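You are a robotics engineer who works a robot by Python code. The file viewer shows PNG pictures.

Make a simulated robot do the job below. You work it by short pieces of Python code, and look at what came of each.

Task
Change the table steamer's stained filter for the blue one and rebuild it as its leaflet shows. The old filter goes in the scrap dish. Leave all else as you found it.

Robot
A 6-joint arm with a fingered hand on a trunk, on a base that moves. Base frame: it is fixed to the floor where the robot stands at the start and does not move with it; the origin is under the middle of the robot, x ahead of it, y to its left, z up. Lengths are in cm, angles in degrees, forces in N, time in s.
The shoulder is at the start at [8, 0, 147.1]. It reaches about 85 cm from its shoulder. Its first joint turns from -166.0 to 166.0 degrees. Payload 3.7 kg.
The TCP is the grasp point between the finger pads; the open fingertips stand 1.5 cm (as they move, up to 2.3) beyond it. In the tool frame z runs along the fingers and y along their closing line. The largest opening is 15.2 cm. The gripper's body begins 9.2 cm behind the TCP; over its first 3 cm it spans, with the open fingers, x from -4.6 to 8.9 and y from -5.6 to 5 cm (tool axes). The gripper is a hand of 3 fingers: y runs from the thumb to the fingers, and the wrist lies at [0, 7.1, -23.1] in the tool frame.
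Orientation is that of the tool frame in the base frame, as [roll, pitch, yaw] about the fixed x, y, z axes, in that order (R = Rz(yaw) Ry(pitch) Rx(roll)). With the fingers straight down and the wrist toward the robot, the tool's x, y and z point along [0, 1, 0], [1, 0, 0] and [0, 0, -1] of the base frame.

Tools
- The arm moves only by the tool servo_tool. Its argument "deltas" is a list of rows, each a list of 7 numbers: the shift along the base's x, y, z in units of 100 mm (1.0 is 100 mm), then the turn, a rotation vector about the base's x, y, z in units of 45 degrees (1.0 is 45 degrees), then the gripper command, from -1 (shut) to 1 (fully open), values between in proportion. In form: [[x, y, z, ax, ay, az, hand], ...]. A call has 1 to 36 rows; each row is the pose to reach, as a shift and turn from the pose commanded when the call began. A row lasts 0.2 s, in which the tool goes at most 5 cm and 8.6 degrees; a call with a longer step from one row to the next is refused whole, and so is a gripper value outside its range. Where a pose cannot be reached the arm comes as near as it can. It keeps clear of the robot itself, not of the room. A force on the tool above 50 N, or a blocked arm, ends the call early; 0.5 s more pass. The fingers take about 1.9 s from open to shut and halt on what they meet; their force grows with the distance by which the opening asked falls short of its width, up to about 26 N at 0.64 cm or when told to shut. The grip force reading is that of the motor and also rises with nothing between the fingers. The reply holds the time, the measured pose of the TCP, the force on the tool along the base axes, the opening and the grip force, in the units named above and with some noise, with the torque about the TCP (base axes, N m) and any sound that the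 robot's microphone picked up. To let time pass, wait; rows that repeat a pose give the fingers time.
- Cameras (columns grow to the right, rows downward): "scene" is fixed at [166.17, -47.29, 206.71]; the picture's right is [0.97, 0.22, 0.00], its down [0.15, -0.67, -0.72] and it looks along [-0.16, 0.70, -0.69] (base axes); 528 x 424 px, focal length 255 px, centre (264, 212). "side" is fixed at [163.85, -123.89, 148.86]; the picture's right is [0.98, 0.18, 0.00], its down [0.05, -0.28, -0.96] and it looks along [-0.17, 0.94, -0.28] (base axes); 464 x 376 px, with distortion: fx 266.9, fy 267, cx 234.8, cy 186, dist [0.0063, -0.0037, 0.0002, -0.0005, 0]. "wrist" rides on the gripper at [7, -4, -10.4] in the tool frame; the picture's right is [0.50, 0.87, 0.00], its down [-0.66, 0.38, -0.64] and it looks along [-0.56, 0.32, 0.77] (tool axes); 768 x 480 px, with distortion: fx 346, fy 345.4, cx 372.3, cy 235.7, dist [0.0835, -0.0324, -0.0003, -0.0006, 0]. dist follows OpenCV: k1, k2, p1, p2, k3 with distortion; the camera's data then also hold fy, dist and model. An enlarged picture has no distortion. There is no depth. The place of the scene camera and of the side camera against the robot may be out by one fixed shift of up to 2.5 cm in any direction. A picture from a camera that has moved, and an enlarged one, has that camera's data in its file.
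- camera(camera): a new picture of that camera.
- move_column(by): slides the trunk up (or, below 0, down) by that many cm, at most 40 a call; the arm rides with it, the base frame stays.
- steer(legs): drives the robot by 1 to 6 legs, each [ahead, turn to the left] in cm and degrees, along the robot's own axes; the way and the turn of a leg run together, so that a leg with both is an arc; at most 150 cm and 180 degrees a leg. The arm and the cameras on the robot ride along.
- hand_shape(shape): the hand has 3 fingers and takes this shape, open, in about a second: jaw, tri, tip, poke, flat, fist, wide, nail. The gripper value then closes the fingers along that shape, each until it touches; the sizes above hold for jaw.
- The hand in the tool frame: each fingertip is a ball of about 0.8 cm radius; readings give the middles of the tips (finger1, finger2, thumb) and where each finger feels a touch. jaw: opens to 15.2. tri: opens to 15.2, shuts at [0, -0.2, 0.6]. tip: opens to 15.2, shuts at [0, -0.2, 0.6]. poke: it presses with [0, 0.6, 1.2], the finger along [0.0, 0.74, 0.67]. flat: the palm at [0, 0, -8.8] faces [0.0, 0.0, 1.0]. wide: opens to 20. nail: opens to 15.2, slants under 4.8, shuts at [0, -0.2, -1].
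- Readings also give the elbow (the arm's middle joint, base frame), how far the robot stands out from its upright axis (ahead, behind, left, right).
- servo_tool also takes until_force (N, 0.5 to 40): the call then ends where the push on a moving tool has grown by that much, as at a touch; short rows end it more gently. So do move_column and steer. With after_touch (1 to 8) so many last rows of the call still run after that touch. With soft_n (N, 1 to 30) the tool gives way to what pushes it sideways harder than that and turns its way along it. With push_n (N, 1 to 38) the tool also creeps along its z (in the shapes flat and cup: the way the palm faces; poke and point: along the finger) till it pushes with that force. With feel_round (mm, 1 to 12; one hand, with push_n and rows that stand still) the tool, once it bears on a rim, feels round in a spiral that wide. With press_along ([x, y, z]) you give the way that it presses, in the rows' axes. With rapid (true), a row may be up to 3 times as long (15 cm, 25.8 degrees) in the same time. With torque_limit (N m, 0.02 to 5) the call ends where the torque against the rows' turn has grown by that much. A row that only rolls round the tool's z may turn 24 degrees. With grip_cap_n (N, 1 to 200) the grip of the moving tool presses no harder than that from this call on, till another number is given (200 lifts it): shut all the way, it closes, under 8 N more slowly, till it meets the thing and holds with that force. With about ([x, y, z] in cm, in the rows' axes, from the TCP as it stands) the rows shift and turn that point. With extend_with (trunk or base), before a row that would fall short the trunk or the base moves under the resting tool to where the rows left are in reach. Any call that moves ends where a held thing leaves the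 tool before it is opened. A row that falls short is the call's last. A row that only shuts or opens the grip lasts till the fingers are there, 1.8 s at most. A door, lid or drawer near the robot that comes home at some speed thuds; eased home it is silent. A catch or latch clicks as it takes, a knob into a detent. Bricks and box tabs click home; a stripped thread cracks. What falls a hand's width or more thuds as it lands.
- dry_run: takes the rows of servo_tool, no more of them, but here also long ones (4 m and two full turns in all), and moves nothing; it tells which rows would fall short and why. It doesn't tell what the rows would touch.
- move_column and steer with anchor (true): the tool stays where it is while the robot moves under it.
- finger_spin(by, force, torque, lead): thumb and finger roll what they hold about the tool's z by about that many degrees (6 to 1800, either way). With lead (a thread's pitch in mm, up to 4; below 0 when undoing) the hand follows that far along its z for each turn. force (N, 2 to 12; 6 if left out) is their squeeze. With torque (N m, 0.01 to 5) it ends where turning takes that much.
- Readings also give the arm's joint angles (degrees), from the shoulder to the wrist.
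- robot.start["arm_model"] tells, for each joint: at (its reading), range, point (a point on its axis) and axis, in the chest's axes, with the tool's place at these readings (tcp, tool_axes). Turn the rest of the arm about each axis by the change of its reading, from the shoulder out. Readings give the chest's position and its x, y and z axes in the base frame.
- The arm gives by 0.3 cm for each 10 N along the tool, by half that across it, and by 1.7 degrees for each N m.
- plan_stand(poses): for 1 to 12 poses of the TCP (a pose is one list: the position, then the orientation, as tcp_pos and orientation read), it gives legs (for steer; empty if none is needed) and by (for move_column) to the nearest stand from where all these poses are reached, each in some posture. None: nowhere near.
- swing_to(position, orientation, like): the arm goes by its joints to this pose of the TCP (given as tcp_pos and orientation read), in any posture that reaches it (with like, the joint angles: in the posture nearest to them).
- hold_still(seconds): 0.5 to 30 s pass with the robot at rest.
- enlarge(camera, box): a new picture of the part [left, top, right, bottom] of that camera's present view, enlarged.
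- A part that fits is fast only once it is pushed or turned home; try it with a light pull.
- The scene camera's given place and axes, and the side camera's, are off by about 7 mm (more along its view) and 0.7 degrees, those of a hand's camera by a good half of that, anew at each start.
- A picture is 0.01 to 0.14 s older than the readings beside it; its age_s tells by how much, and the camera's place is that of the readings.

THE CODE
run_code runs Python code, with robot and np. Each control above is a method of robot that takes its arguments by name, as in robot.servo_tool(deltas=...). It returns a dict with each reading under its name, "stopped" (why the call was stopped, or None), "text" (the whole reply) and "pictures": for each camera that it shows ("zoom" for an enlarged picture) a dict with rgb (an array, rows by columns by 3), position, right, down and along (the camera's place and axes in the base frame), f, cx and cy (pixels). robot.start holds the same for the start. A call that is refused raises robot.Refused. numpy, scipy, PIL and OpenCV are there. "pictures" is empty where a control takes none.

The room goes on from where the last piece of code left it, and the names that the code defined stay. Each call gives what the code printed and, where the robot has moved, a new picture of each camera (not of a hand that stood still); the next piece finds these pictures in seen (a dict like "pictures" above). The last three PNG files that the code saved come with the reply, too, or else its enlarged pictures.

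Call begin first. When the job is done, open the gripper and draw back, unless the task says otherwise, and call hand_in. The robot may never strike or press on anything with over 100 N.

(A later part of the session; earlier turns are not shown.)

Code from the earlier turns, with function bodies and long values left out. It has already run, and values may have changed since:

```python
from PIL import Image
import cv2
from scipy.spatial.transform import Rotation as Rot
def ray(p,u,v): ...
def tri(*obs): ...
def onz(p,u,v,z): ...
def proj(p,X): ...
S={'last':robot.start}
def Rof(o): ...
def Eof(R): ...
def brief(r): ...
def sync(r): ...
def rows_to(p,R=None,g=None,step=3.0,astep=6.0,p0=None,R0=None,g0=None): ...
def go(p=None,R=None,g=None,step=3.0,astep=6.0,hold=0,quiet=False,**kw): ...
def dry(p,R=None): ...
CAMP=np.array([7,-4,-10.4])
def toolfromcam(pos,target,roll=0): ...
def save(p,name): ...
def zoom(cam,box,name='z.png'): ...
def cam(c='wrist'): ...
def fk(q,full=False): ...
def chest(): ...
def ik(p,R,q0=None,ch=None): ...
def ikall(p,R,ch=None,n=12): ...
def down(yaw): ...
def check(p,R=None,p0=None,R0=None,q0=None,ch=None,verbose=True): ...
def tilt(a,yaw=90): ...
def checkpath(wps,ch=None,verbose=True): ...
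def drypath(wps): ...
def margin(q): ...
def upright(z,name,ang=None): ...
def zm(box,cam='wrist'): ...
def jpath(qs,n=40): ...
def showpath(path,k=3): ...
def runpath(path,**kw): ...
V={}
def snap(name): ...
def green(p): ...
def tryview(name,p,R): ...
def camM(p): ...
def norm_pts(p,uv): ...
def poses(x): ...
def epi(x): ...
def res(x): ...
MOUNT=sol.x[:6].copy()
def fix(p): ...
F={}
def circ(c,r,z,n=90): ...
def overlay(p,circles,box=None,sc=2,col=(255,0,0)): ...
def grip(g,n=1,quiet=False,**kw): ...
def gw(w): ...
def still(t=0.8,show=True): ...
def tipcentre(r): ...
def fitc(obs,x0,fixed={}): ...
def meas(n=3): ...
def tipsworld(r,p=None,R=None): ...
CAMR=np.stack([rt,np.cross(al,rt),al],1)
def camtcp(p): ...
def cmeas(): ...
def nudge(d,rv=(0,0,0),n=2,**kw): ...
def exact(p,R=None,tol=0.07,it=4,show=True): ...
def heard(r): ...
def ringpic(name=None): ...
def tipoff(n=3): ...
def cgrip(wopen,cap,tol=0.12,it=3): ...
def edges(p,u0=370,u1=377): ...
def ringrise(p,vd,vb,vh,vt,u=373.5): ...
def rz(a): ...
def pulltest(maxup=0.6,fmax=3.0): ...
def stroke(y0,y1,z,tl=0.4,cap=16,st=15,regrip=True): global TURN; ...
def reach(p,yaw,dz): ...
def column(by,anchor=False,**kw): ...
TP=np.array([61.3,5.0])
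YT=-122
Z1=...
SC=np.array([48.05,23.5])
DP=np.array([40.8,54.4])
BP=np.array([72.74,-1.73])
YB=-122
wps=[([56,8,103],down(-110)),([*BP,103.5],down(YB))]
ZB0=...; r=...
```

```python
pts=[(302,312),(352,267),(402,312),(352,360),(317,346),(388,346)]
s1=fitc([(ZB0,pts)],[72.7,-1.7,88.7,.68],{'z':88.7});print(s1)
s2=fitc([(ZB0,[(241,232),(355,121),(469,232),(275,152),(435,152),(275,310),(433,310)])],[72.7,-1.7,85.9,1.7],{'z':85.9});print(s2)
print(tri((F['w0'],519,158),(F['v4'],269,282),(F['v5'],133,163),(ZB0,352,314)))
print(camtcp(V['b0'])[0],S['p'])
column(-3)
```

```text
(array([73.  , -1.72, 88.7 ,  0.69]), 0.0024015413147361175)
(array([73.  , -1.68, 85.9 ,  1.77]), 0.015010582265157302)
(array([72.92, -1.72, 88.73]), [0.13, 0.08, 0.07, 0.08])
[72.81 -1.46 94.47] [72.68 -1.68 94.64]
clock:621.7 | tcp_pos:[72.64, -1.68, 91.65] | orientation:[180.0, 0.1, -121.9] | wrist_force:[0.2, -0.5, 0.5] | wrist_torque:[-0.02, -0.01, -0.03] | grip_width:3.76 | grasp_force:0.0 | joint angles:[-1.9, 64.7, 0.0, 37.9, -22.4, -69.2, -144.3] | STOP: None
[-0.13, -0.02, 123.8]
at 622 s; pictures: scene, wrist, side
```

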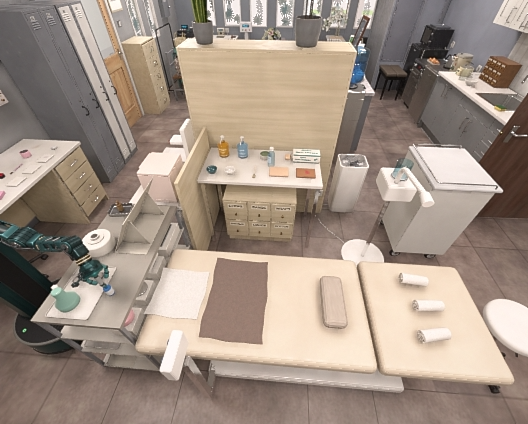

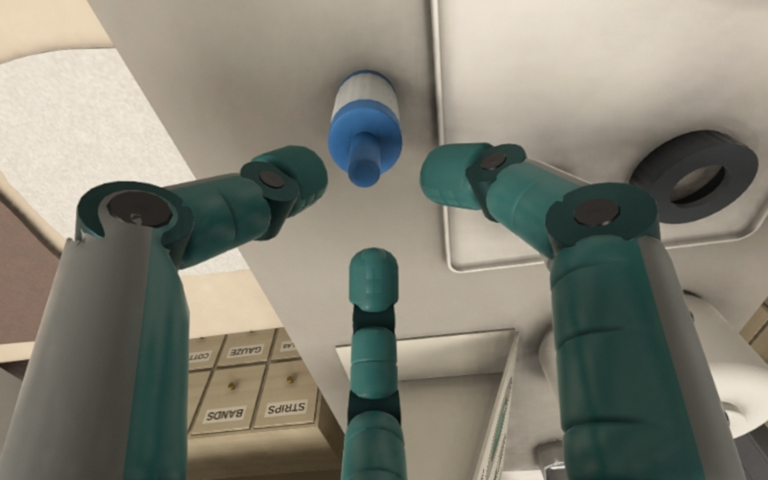

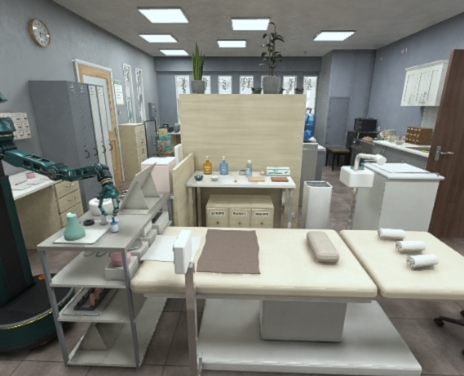

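```python
def toolcam(p):
    # the same picture with the camera's place given in the tool frame (z flipped to point up for the fit helpers)
    q=dict(p);Cm=CAMR@Rot.from_rotvec(MOUNT[3:],degrees=True).as_matrix();Fl=np.diag([1,-1,-1.])
    q['position']=Fl@(CAMP+CAMR@MOUNT[:3]);q['right'],q['down'],q['along']=(Fl@Cm).T;q['fixed']=True;return q
BP=np.array([72.98,-1.72])
m,_=cmeas();S['p']=m
go([*BP,88.85],down(YB),step=0.7,until_force=2,quiet=True);exact([*BP,88.85],down(YB),it=3)
grip(gw(2.6),1,quiet=True)
ZB1=zm([310,90,440,250]);save(ZB1,'a.png')
```

```text
exact [73.06 -1.75 88.82] [ 179.91    0.25 -122.06] it 2 reading [73.09, -1.88, 88.78]
at 627 s; pictures: scene, wrist, side, a.png
```

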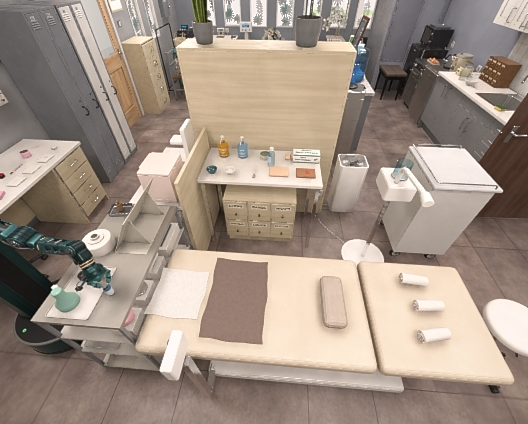

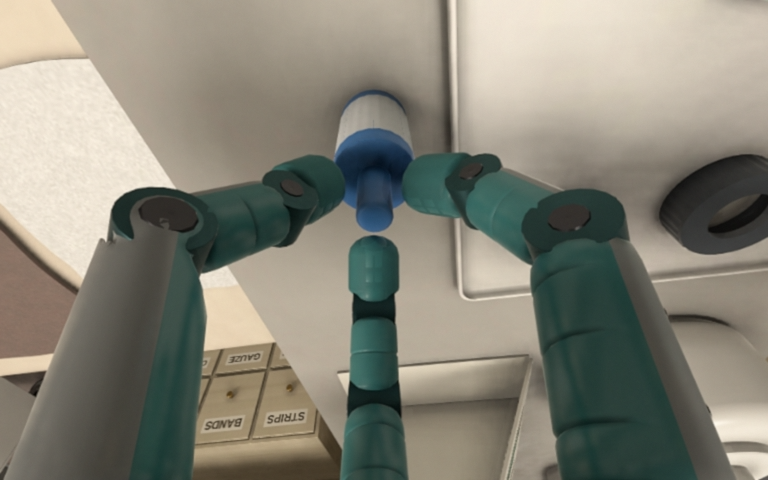

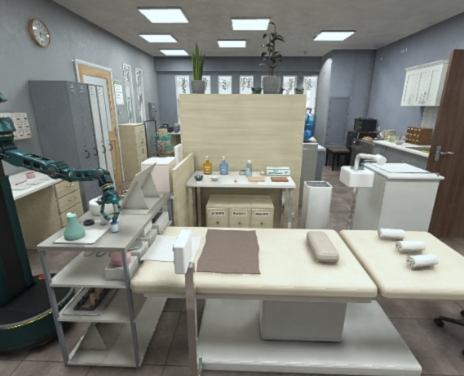

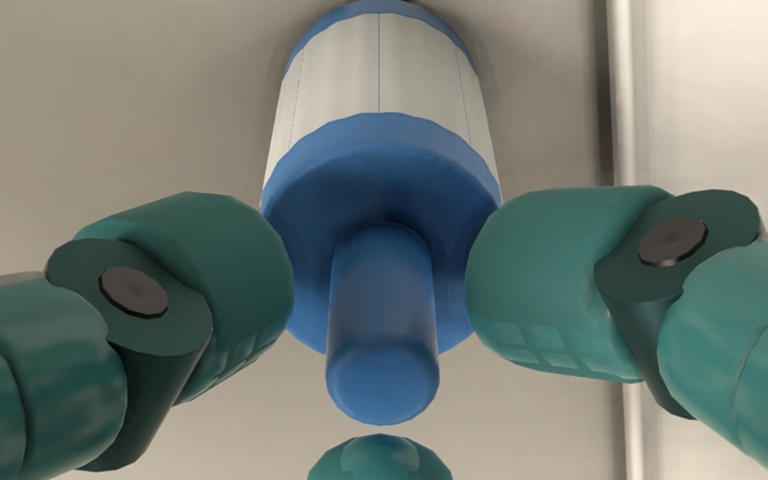

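```python
print(fitc([(toolcam(ZB1),[(326,375),(440,375),(383,425),(342,410),(424,410)])],[0,0,0,.69],{'r':0.69}))
nudge([0,-0.05,-0.08])
PB0=snap('bpre')
r=grip(-1,3,grip_cap_n=5);r=grip(-1,2,grip_cap_n=10);print(tipcentre(r));still(0.5)
PB1=snap('bgrip')
S['p']=np.array(S['last']['tcp_pos'],float)
go(S['p']+[0,0,3],step=0.5,quiet=True)
PB2=snap('blift')
ims=[cv2.resize(p['rgb'][70:250,310:440],None,fx=4,fy=4,interpolation=cv2.INTER_CUBIC) for p in (PB0,PB1,PB2)]
Image.fromarray(np.hstack(ims)).save('a.png')
z=robot.enlarge(camera='side',box=[90,195,135,240])['pictures']['zoom'];save(z,'b.png')
```

```text
(array([ 0.1 , -0.18, -0.14,  0.69]), 0.005495513480127987)
clock:629.9 | tcp_pos:[73.03, -1.98, 88.59] | orientation:[179.8, 0.1, -122.0] | wrist_force:[0.2, 0.4, 0.5] | wrist_torque:[-0.03, 0.01, 0.01] | grip_width:0.7 | grasp_force:4.7 | joint angles:[-1.7, 66.6, 0.0, 27.3, -23.9, -61.1, -140.8] | STOP: None
   > mean force: [-0.02, 0.02, 0.6]
   > touch: [[0.83, 0.46, 0.73], [-0.59, 0.37, 0.63], [0.0, -0.5, 0.7]]
   > joints allow a turn about the tool's z of: [0.0, -20.0]
   tips [[1.32, 0.75, 0.66], [-1.12, 0.6, 0.64], [-0.05, -1.17, 0.69]]
clock:630.5 | tcp_pos:[73.04, -1.98, 88.6] | orientation:[179.9, 0.1, -122.0] | wrist_force:[0.1, 0.2, 0.3] | wrist_torque:[0.0, 0.01, -0.02] | grip_width:0.84 | grasp_force:10.5 | joint angles:[-1.7, 66.6, 0.0, 27.3, -23.9, -61.1, -140.8] | STOP: None
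   > mean force: [-0.1, -0.24, -0.07]
   > touch: [[0.81, 0.36, 0.61], [-0.48, 0.41, 0.56], [0.02, -0.5, 0.53]]
   > joints allow a turn about the tool's z of: [0.0, -20.0]
   tips [[1.28, 0.66, 0.53], [-1.01, 0.68, 0.53], [-0.01, -1.08, 0.56]]
(array([0.13, 0.16]), np.float64(1.2518844799098396))
still [73.04, -1.98, 88.61] [179.9, 0.1, -122.0] F [0.07, -0.04, 0.1] T [-0.01, 0.0, 0.04] w 0.85 gf 10.6
at 634 s; pictures: scene, wrist, side, blift.png, a.png, b.png
```

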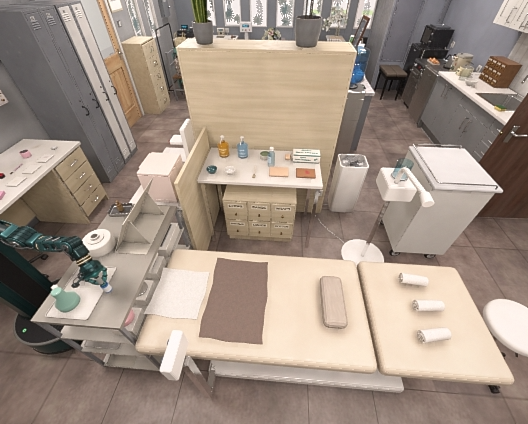

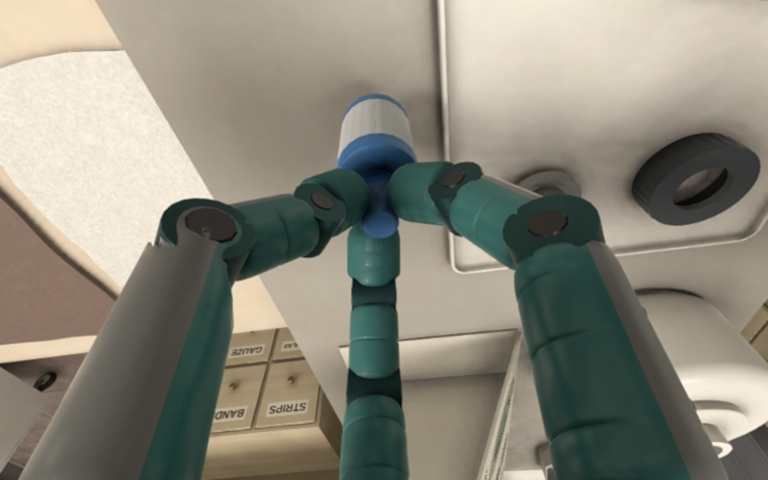

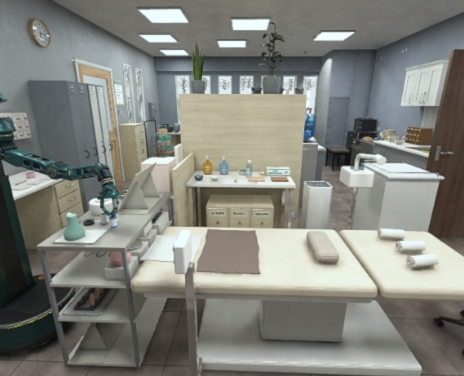

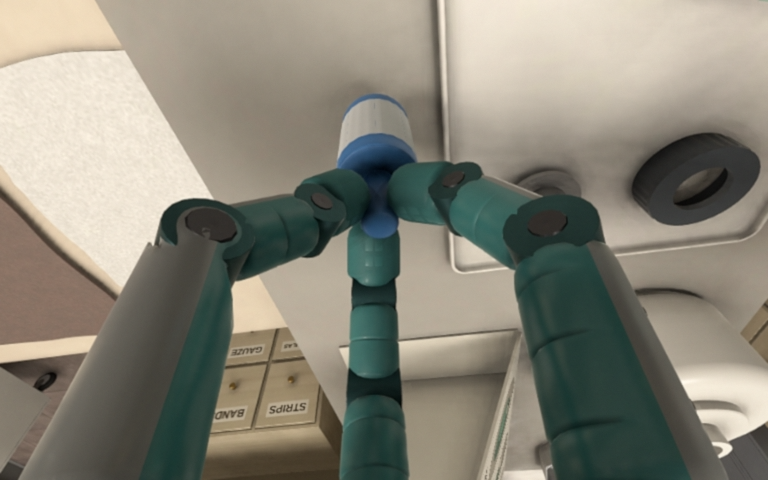

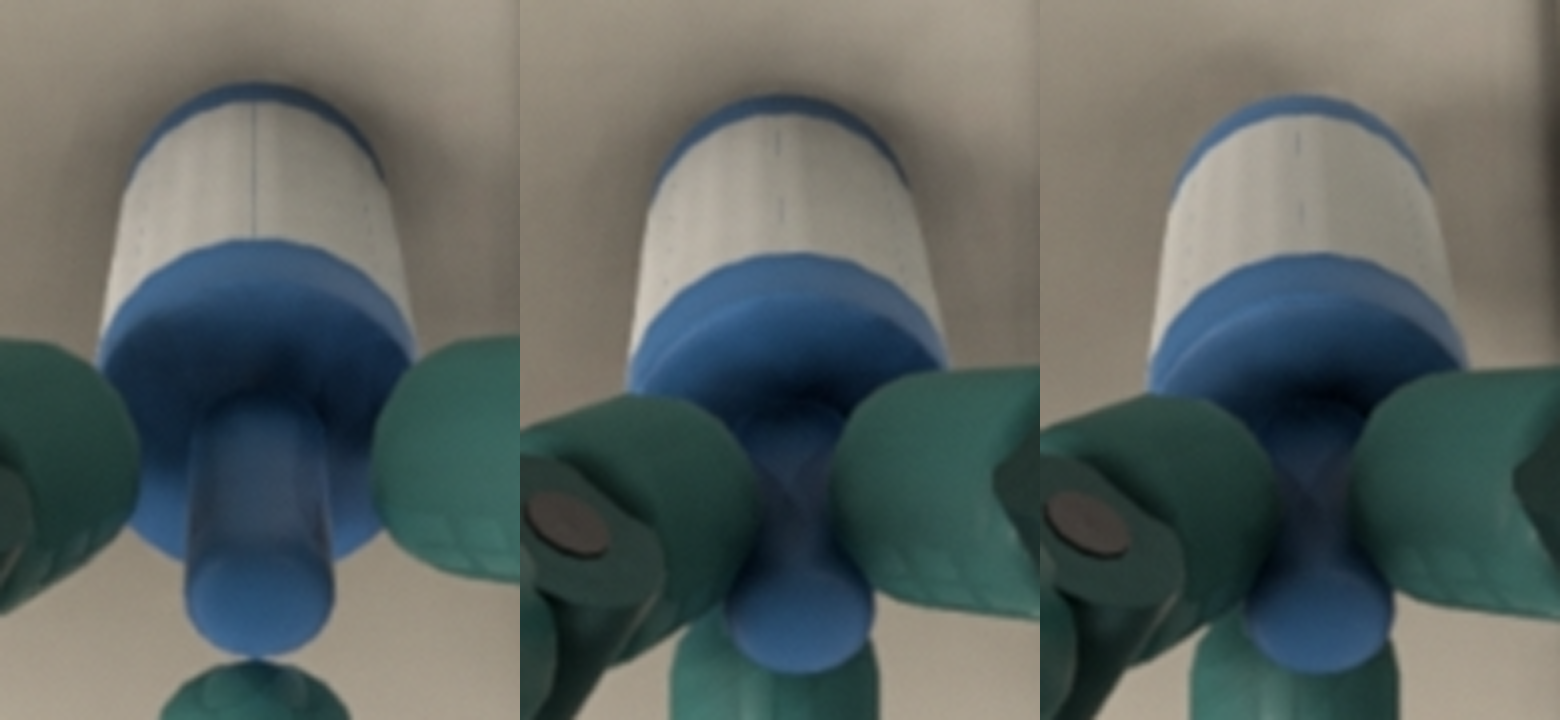

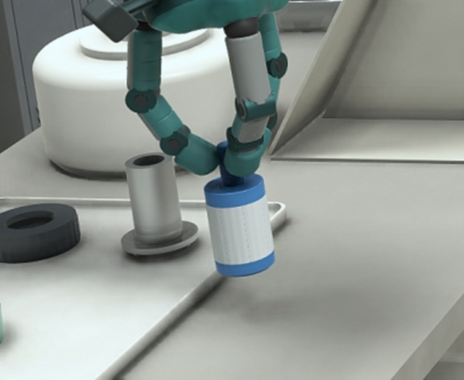

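```python
column(12.5)
wps=[([58,10,103.5],down(-110)),([*SC,103],down(-95))]
if checkpath(wps)<0.1:
    for p,R in wps: r=go(p,R,step=2,astep=4,quiet=True)
    go([*SC,100.2],step=0.7,quiet=True,until_force=2);exact([*SC,100.0],down(-95),it=3)
    ZI=zm([315,60,435,150]);save(ZI,'a.png')
    z=robot.enlarge(camera='side',box=[80,172,125,208])['pictures']['zoom'];save(z,'b.png')
```

```text
clock:635.7 | tcp_pos:[72.96, -1.89, 104.13] | orientation:[179.8, 0.1, -122.0] | wrist_force:[0.0, 0.1, -1.2] | wrist_torque:[-0.03, -0.02, -0.02] | grip_width:0.86 | grasp_force:9.4 | joint angles:[-1.7, 66.0, 0.0, 35.7, -22.4, -68.3, -144.2] | STOP: None
   > touch: [[0.79, 0.37, 0.62], [-0.55, 0.39, 0.61], [0.03, -0.45, 0.63]]
[0.1, 0.05, 136.05]
check: worst err 0.00 max step 16.1 end q [ -15.96   37.56    0.     95.88  -22.44  -98.55 -154.46]
check: worst err 0.00 max step 3.6 end q [ -36.18   31.51    0.    107.05  -25.96 -104.69 -153.22]
exact [ 48.07  23.54 100.01] [-179.89   -0.03  -94.92] it 1 reading [48.07, 23.18, 100.19]
at 645 s; pictures: scene, wrist, side, a.png, b.png
```

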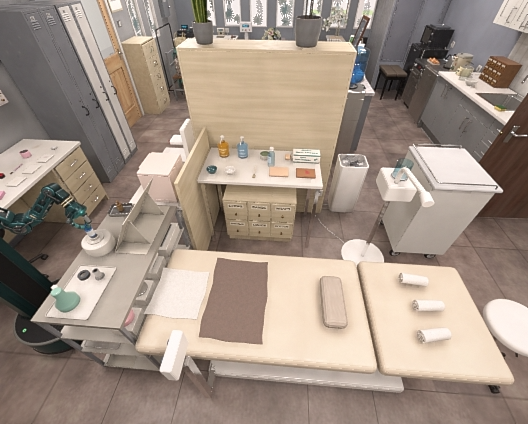

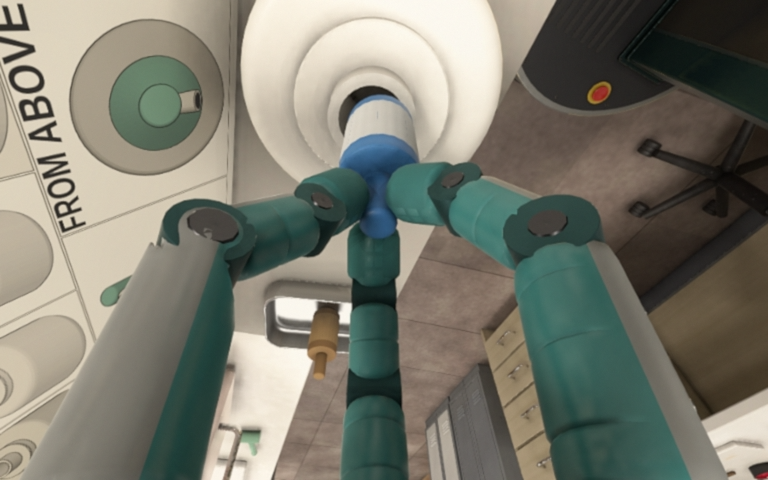

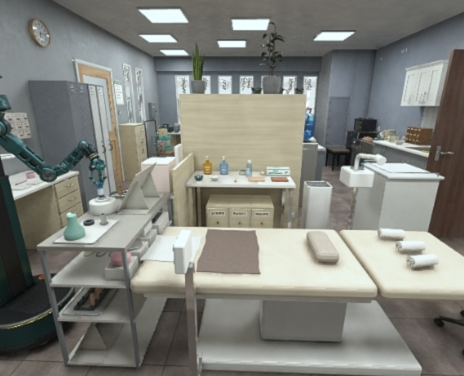

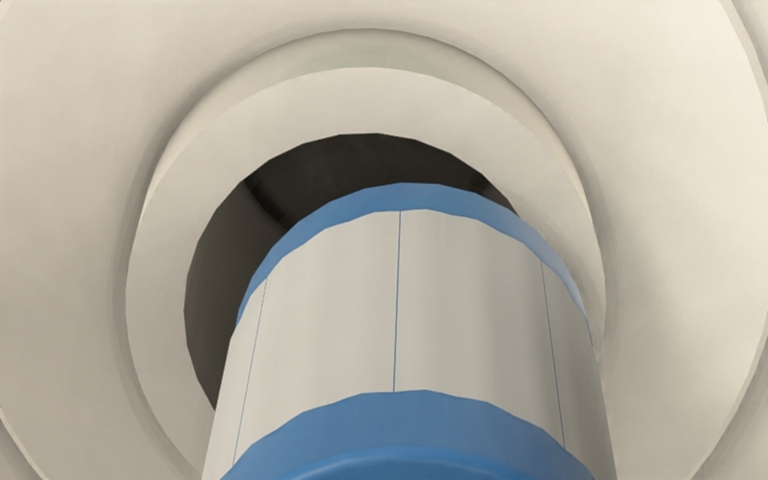

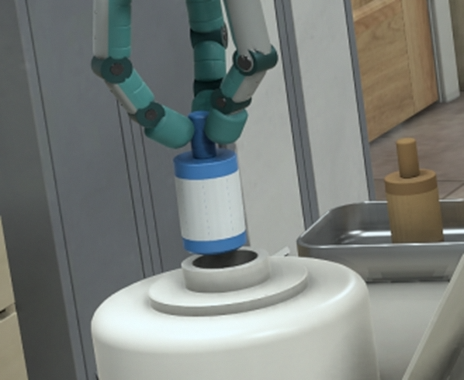

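```python
tc=toolcam(ZI)
zb=90.82-100.0
bo=fitc([(tc,[(184,310),(200,238),(244,179),(310,144),(368,133),(420,141),(480,172),(515,211),(200,380)])],[0,0,zb,1.86],{'z':zb});print('bore',bo)
print('bore r fixed',fitc([(tc,[(184,310),(200,238),(244,179),(310,144),(368,133),(420,141),(480,172),(515,211),(200,380)])],[0,0,zb,1.86],{'r':1.86}))
fb=[(236,322),(252,275),(290,228),(345,195),(412,182),(470,191),(520,217),(560,259),(585,305)]
fo=fitc([(tc,fb)],[0,0,-8.45,1.75],{'z':-8.45});print('filter bottom',fo)
d_t=np.r_[(bo[0]-fo[0])[:2],0]*[1,-1,1];print('tool',d_t,'base',S['R']@d_t)
print(tipoff())
```

```text
bore (array([ 0.04, -0.09, -9.18,  1.87]), 0.00840876978841941)
bore r fixed (array([ 0.07, -0.07, -9.08,  1.86]), 0.00836407445315171)
filter bottom (array([ 0.12, -0.56, -8.45,  1.81]), 0.007834836664487988)
tool [-0.08 -0.48  0.  ] base [ 0.48  0.04 -0.  ]
(array([-0.17, -0.12, -0.  ]), array([0.13, 0.16]))
at 648 s; pictures: scene, wrist, side
```

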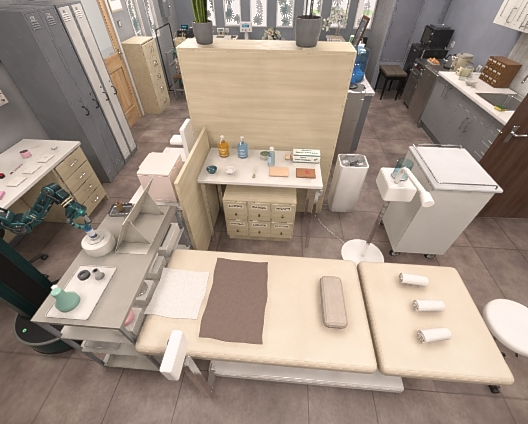

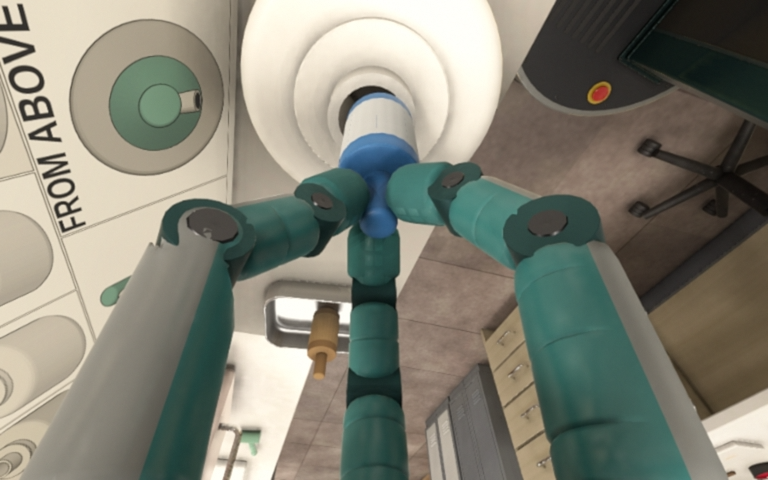

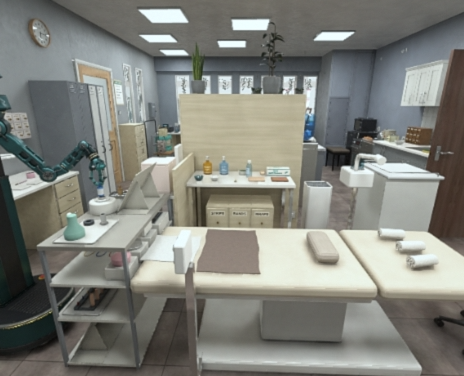

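```python
BOX=[315,60,435,150]
def bluebottom(z,zz=-8.45,r=None):
    im=z['rgb'].astype(int);m=(im[...,2]-im[...,0]>25);pts=[]
    cols=np.where(m[:330].any(0))[0];
    for u in range(cols.min()+25,cols.max()-25,8):
        v=np.argmax(m[:,u]);pts.append((u,v-0.5))
    fx={'z':zz}
    if r: fx['r']=r
    return fitc([(toolcam(z),pts)],[0,0,zz,1.78],fx)
def borefit(z,zz):
    g=z['rgb'].astype(int);dark=(g.sum(2)<260)&(g[...,2]-g[...,0]<10);dark=cv2.morphologyEx(dark.astype(np.uint8),cv2.MORPH_OPEN,np.ones((3,3)))>0
    pts=[]
    for u in range(0,768,6):
        if dark[:,u].any():
            v=np.argmax(dark[:,u])
            if v>6 and g[v-5,u].sum()>450 and g[v-5,u,2]<g[v-5,u,0]: pts.append((u,v-0.5))
    return fitc([(toolcam(z),pts)],[0,0,zz,1.86],{'z':zz,'r':1.865}),len(pts)
for i in range(6):
    robot.hold_still(seconds=0.5);z=zm(BOX);print(bluebottom(z,r=1.8),borefit(z,-9.13))
save(z,'a.png')
```

```text
(array([ 0.19, -0.46, -8.45,  1.8 ]), 0.003943370963630364) ((array([ 0.05, -0.07, -9.13,  1.86]), 0.0032407591505110886), 50)
(array([ 0.09, -0.53, -8.45,  1.8 ]), 0.0034068832697435186) ((array([ 0.05, -0.07, -9.13,  1.86]), 0.0031498820846694326), 54)
(array([ 0.18, -0.47, -8.45,  1.8 ]), 0.0038952420238383156) ((array([ 0.05, -0.07, -9.13,  1.86]), 0.003661833310579573), 51)
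(array([ 0.14, -0.49, -8.45,  1.8 ]), 0.0036317399579244005) ((array([ 0.05, -0.07, -9.13,  1.86]), 0.003438966242623571), 52)
(array([ 0.17, -0.47, -8.45,  1.8 ]), 0.004173881283028054) ((array([ 0.05, -0.07, -9.13,  1.86]), 0.003248477352585233), 50)
(array([ 0.12, -0.37, -8.45,  1.8 ]), 0.0037212500232640415) ((array([ 0.05, -0.07, -9.13,  1.86]), 0.003334646947376215), 53)
at 651 s; pictures: scene, wrist, side, a.png
```

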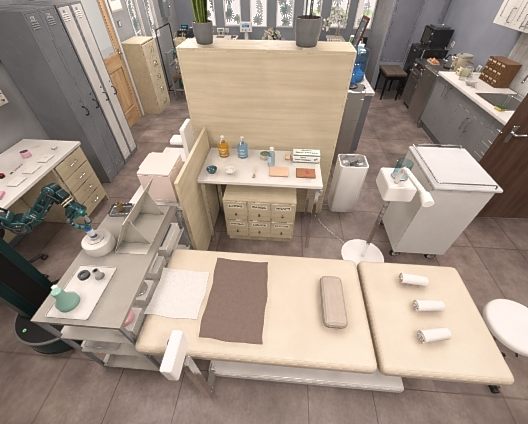

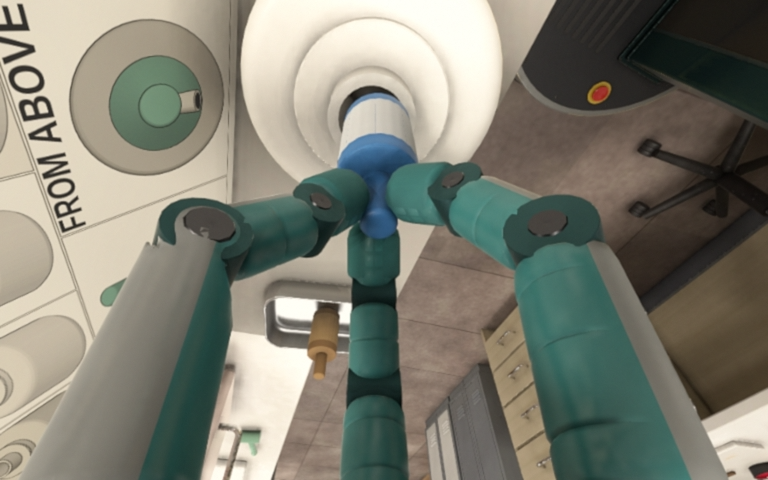

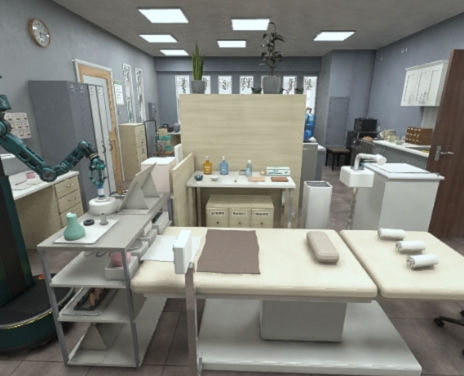

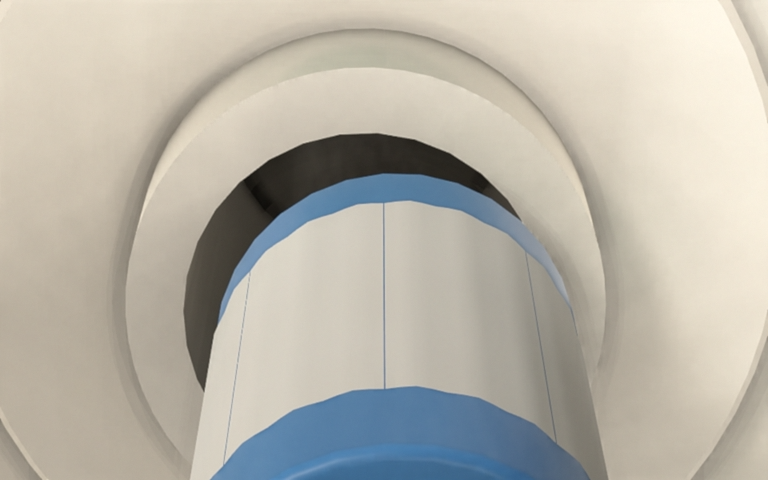

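```python
def align_err(n=2):
    m,Rm=cmeas();ds=[]
    for i in range(n):
        robot.hold_still(seconds=0.5);z=zm(BOX);f=bluebottom(z,r=1.8)[0];(b,e),k=borefit(z,90.82-m[2]-0.05);ds.append(np.r_[(b-f)[:2],0]*[1,-1,1])
    d=Rm@np.mean(ds,0);print('z',m[2].round(2),'filter',f[:2],'bore',b[:2],'n',k,'err',round(e,3),'d',d);return d*[1,1,0],z
for i in range(4):
    d,z=align_err()
    if np.linalg.norm(d)<0.06: break
    nudge(d*0.85+([0,0,-0.15] if i<2 else [0,0,0]))
save(z,'a.png')
z=robot.enlarge(camera='side',box=[80,172,125,208])['pictures']['zoom'];save(z,'b.png')
```

```text
z 100.01 filter [ 0.13 -0.38] bore [ 0.02 -0.08] n 53 err 0.004 d [0.31 0.08 0.  ]
z 99.9 filter [ 0.13 -0.38] bore [ 0.05 -0.37] n 55 err 0.005 d [0.02 0.08 0.  ]
z 99.78 filter [ 0.12 -0.38] bore [ 0.15 -0.35] n 56 err 0.005 d [ 0.03 -0.03 -0.  ]
at 658 s; pictures: scene, wrist, side, a.png, b.png
```

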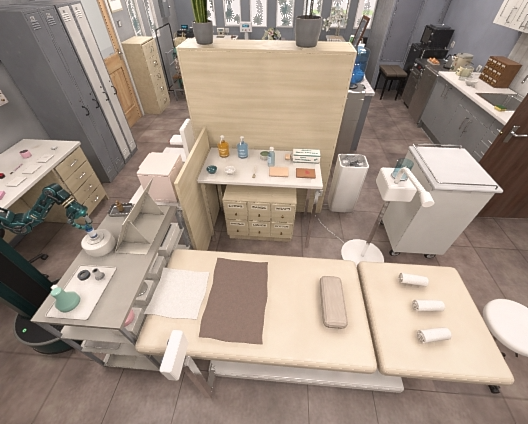

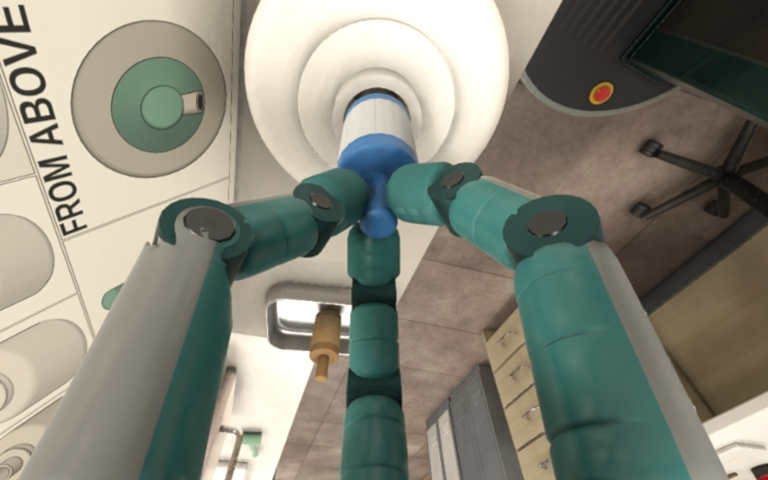

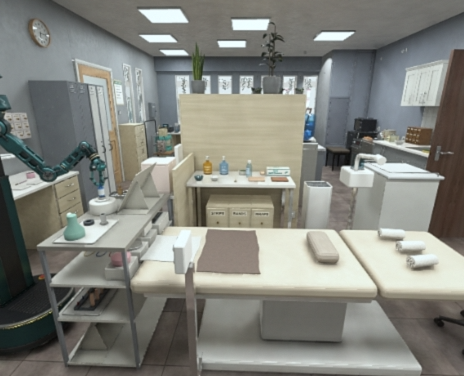

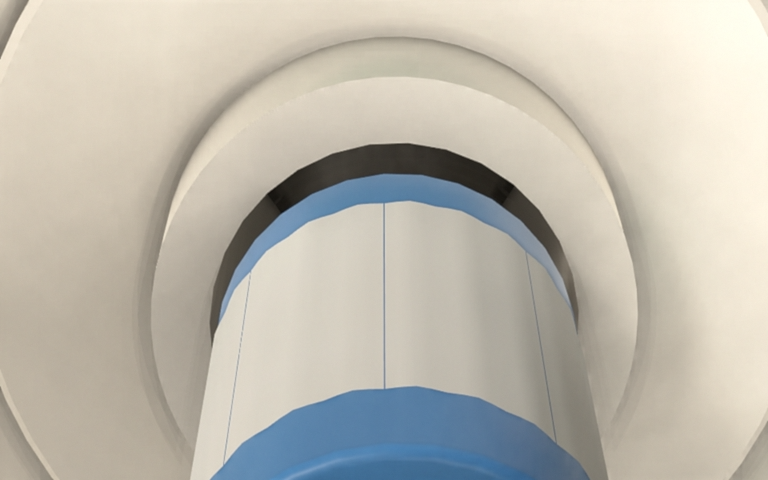

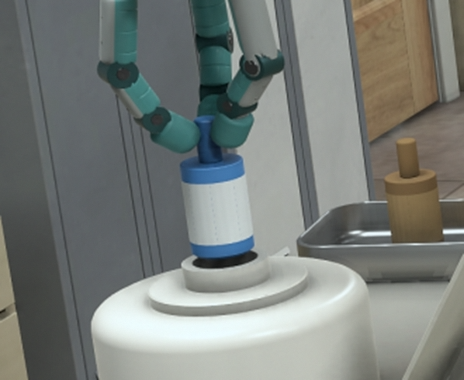

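```python
def rel(d,step=0.2,**kw):
    return go(S['p']+np.array(d,float),step=step,quiet=True,**kw)
S['p']=np.array(S['last']['tcp_pos'],float)
r=rel([0,0,-0.3],0.15,until_force=1.5);d,z=align_err(1)
if np.linalg.norm(d)>0.06: nudge(d*0.85);d,z=align_err(1)
r=rel([0,0,-1.0],0.15,until_force=1.8);still(0.5)
z=zm(BOX);save(z,'a.png')
z=robot.enlarge(camera='side',box=[80,172,125,208])['pictures']['zoom'];save(z,'b.png')
```

```text
z 99.58 filter [ 0.11 -0.37] bore [ 0.16 -0.36] n 51 err 0.005 d [ 0.01 -0.04  0.  ]
still [48.38, 23.39, 98.51] [-179.9, 0.0, -94.9] F [-0.21, -0.32, -0.19] T [0.02, 0.0, -0.01] w 0.91 gf 10.2
at 662 s; pictures: scene, wrist, side, a.png, b.png
```

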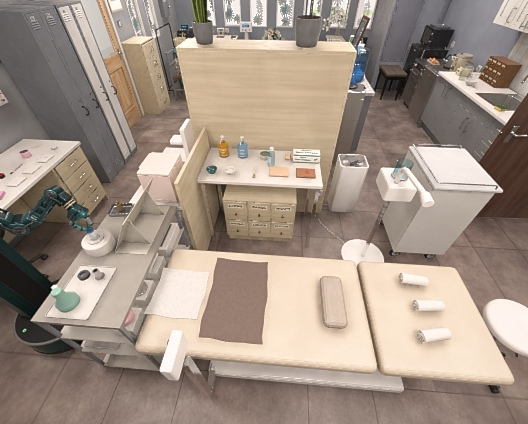

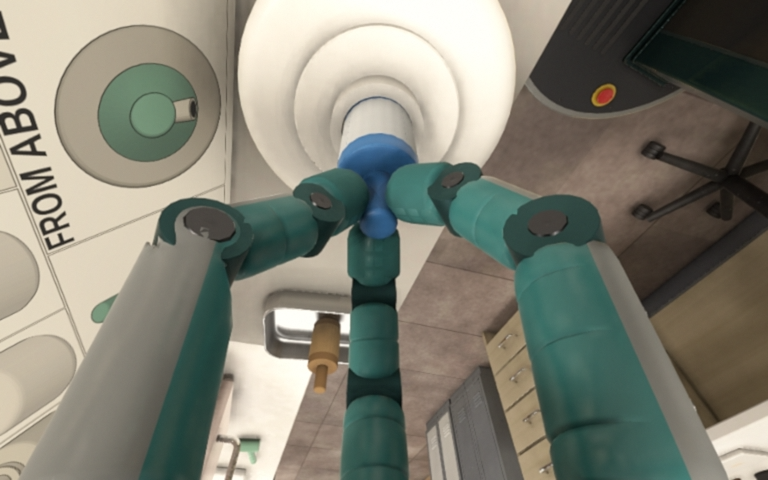

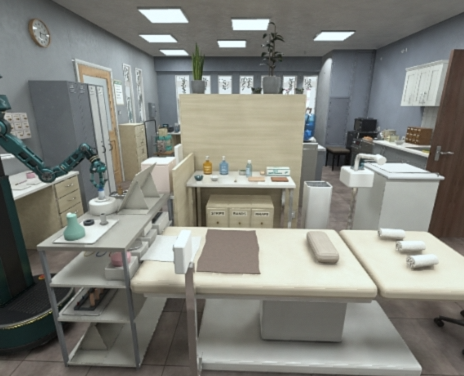

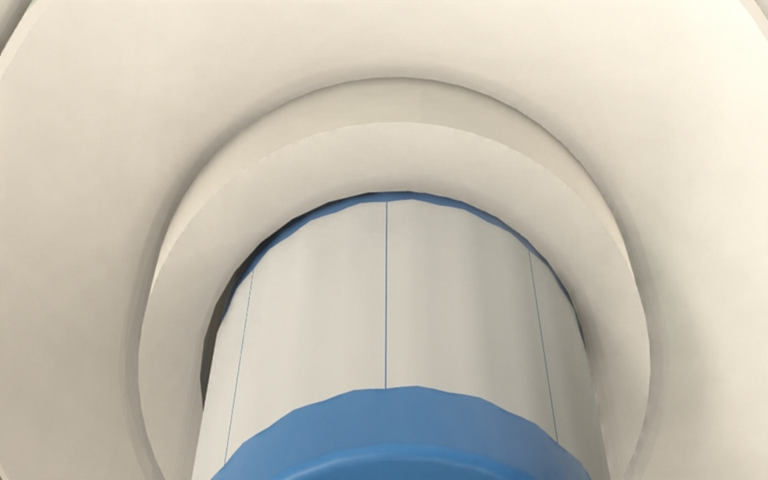

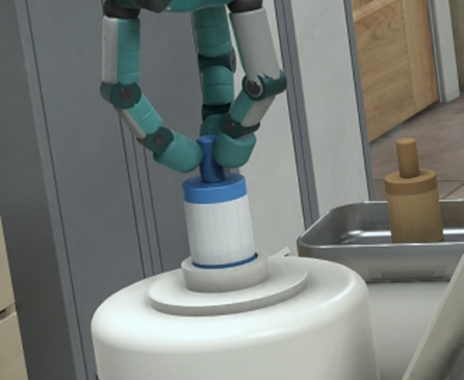

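```python
r=rel([-0.18,0,-1.5],0.25,until_force=2.5);still(0.5)
for i in range(3):
    if r['stopped']: break
    r=rel([0,0,-1.8],0.25,until_force=2.5);print(heard(r));r2=still(0.5)
    f=np.array(r2['mean force']);d=np.where(np.abs(f)>1.0,f*np.array([0.04,0.04,0]),0)
    if np.any(d): nudge(d,n=1)
print(camtcp(cam())[0])
z=robot.enlarge(camera='side',box=[80,175,125,210])['pictures']['zoom'];save(z,'b.png')
```

```text
still [48.07, 23.22, 96.97] [-179.9, 0.0, -94.9] F [0.27, 0.45, -0.71] T [-0.01, -0.02, 0.0] w 0.91 gf 9.7
[]
still [48.07, 23.42, 95.18] [-179.9, 0.0, -94.9] F [0.73, 0.08, -0.2] T [0.02, 0.01, 0.01] w 0.91 gf 9.9
[]
still [48.14, 23.44, 93.39] [-179.9, 0.0, -94.9] F [0.62, -0.12, -0.27] T [0.0, 0.01, -0.02] w 0.94 gf 10.7
clock:671.9 | tcp_pos:[48.28, 23.45, 91.98] | orientation:[-179.9, 0.0, -94.9] | wrist_force:[0.7, 0.4, 0.2] | wrist_torque:[0.0, 0.0, -0.02] | grip_width:0.93 | grasp_force:9.5 | joint angles:[-36.0, 22.3, 0.0, 95.9, -25.0, -86.1, -144.7] | STOP: stopped in row 8: the force on the tool changed by as much as was asked; the commanded pose now lies on the row's line, as far along as the tool got
   > touch: [[0.78, 0.45, 0.53], [-0.59, 0.38, 0.68], [0.03, -0.54, 0.65]]
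   > joints allow a turn about the tool's z of: [60.0, -20.0]
   > stopped in row 8: the force on the tool changed by as much as was asked; the commanded pose now lies on the row's line, as far along as the tool got
[]
still [48.26, 23.46, 91.97] [-179.8, 0.0, -94.9] F [1.15, 0.39, -0.15] T [0.03, -0.02, -0.02] w 0.94 gf 10.1
[48.27 23.77 91.96]
at 673 s; pictures: scene, wrist, side, b.png
```

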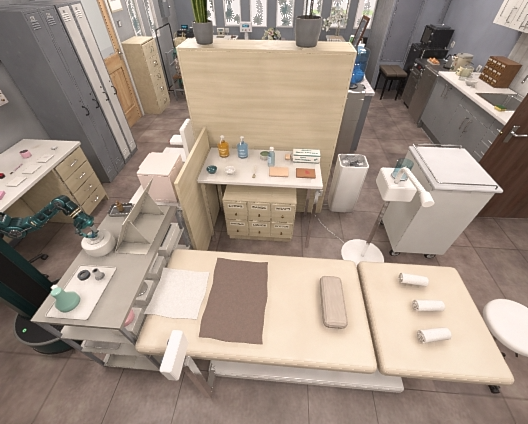

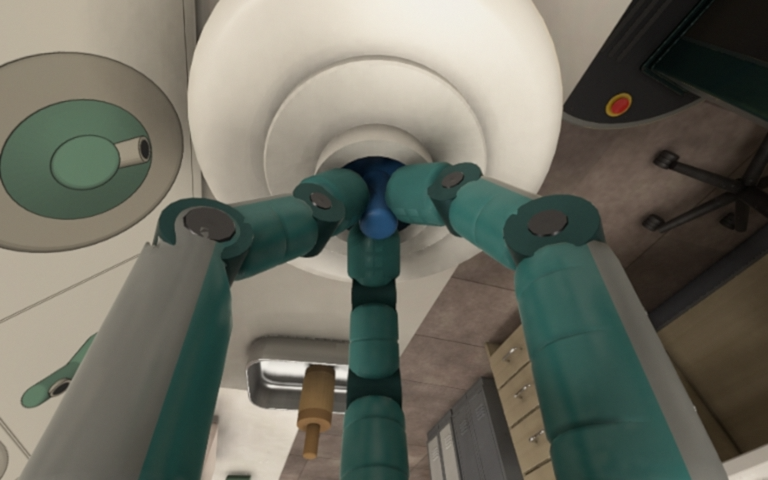

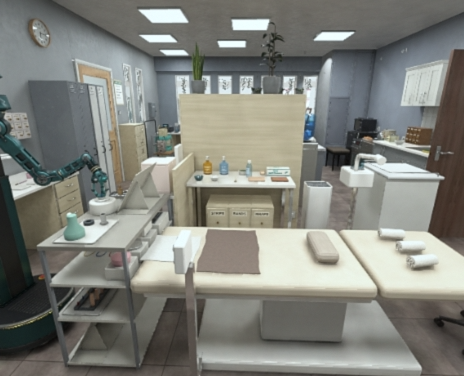

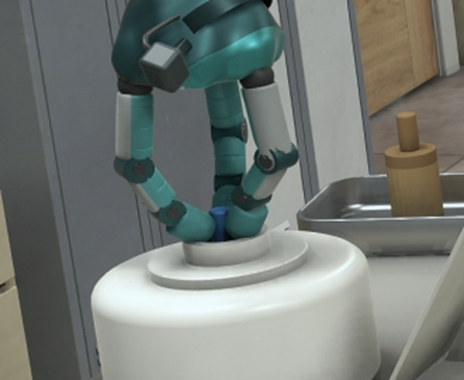

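```python
nudge([0,0,0.08],n=1)
grip(gw(1.7),1)
r=rel([0,0,0.6],0.2);grip(gw(3.0),1,quiet=True)
go([*SC,97],down(-95),step=1,quiet=True);grip(gw(5.0),1,quiet=True);exact([48.05,23.55,97],down(-95),it=2)
Z1b=fix(zm([300,70,450,200]))
Image.fromarray(np.vstack([Z1['rgb'],Z1b['rgb']])).save('a.png')
z=robot.enlarge(camera='side',box=[80,175,125,210])['pictures']['zoom'];save(z,'b.png')
```

```text
clock:674.9 | tcp_pos:[48.14, 23.48, 92.13] | orientation:[-179.9, 0.0, -94.9] | wrist_force:[0.0, -0.4, 0.9] | wrist_torque:[-0.04, 0.02, -0.04] | grip_width:1.55 | grasp_force:0.1 | joint angles:[-36.0, 22.3, 0.0, 96.0, -25.0, -86.2, -144.7] | STOP: None
   > mean force: [0.24, 0.38, -0.3]
   > touch: [-, -, [-0.49, -1.75, 1.34]]
   > joints allow a turn about the tool's z of: [60.0, -20.0]
   tips [[1.46, 0.86, 0.6], [-1.38, 0.82, 0.65], [-0.03, -1.61, 0.62]]
exact [47.96 23.64 96.98] [179.96   0.09 -95.25] it 1 reading [47.93, 23.31, 97.02]
at 681 s; pictures: scene, wrist, side, a.png, b.png
```

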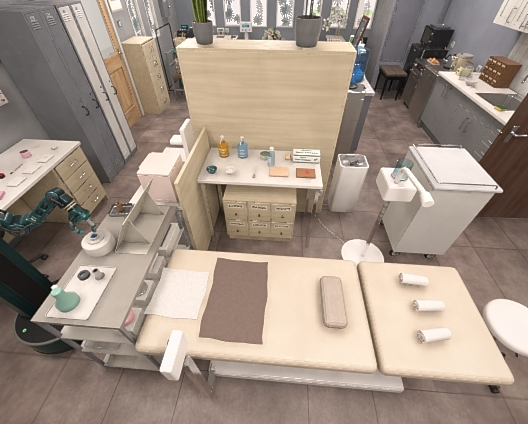

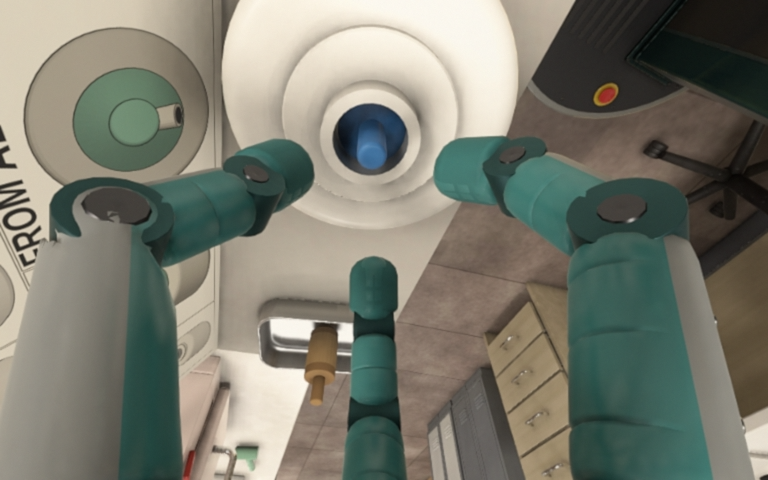

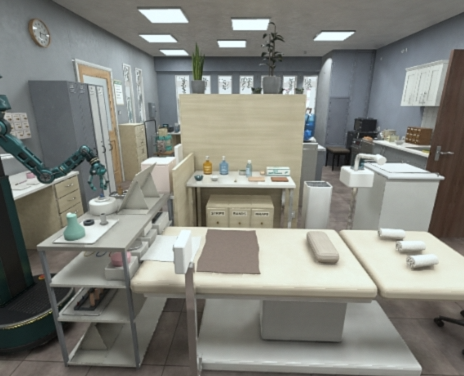

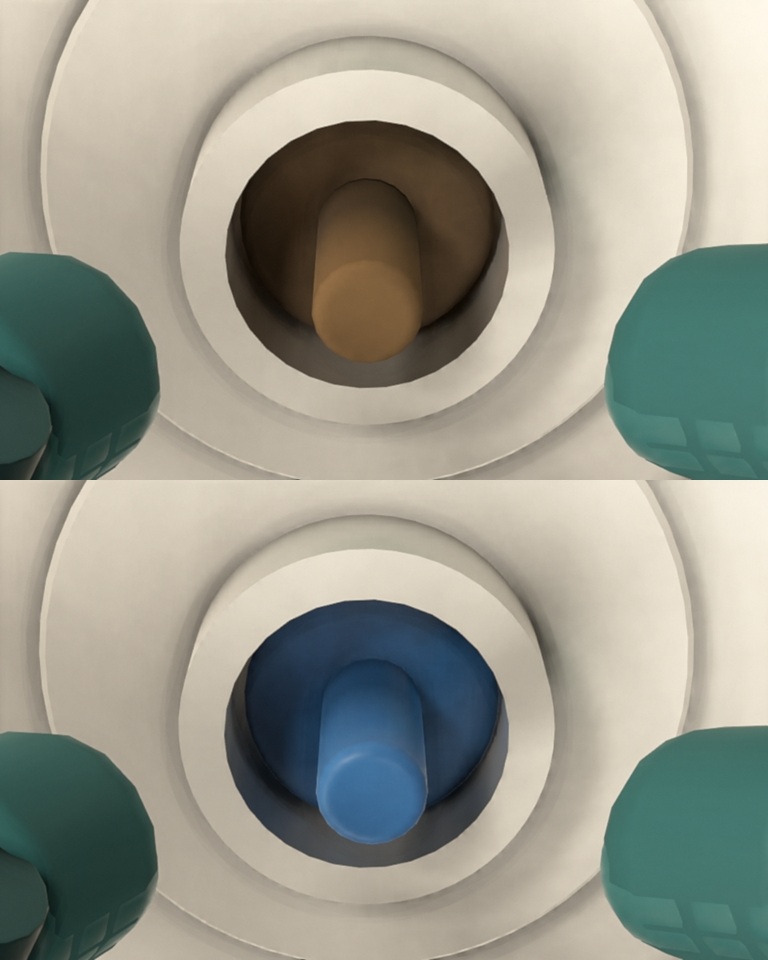

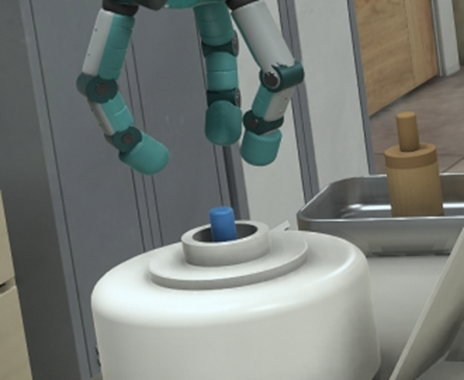

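```python
wps=[([50,17,98],down(-100)),([57,8,97],down(-112)),([*TP,90],down(YT))]
if checkpath(wps)<0.1:
    for p,R in wps: r=go(p,R,quiet=True,step=2.5)
    exact([61.35,5.1,90],down(YT),it=2)
    ZT=fix(zm([310,90,440,220]));save(ZT,'a.png')
```

```text
check: worst err 0.00 max step 3.0 end q [ -27.52   24.52    0.    106.38  -23.21  -96.68 -152.39]
check: worst err 0.00 max step 3.8 end q [ -14.1    29.87    0.     94.15  -22.25  -89.89 -150.77]
check: worst err 0.00 max step 8.7 end q [ -10.48   33.68    0.     71.21  -26.72  -74.86 -137.46]
exact [61.44  5.08 90.03] [ 179.95   -0.1  -121.91] it 1 reading [61.28, 4.8, 90.21]
at 687 s; pictures: scene, wrist, side, a.png
```

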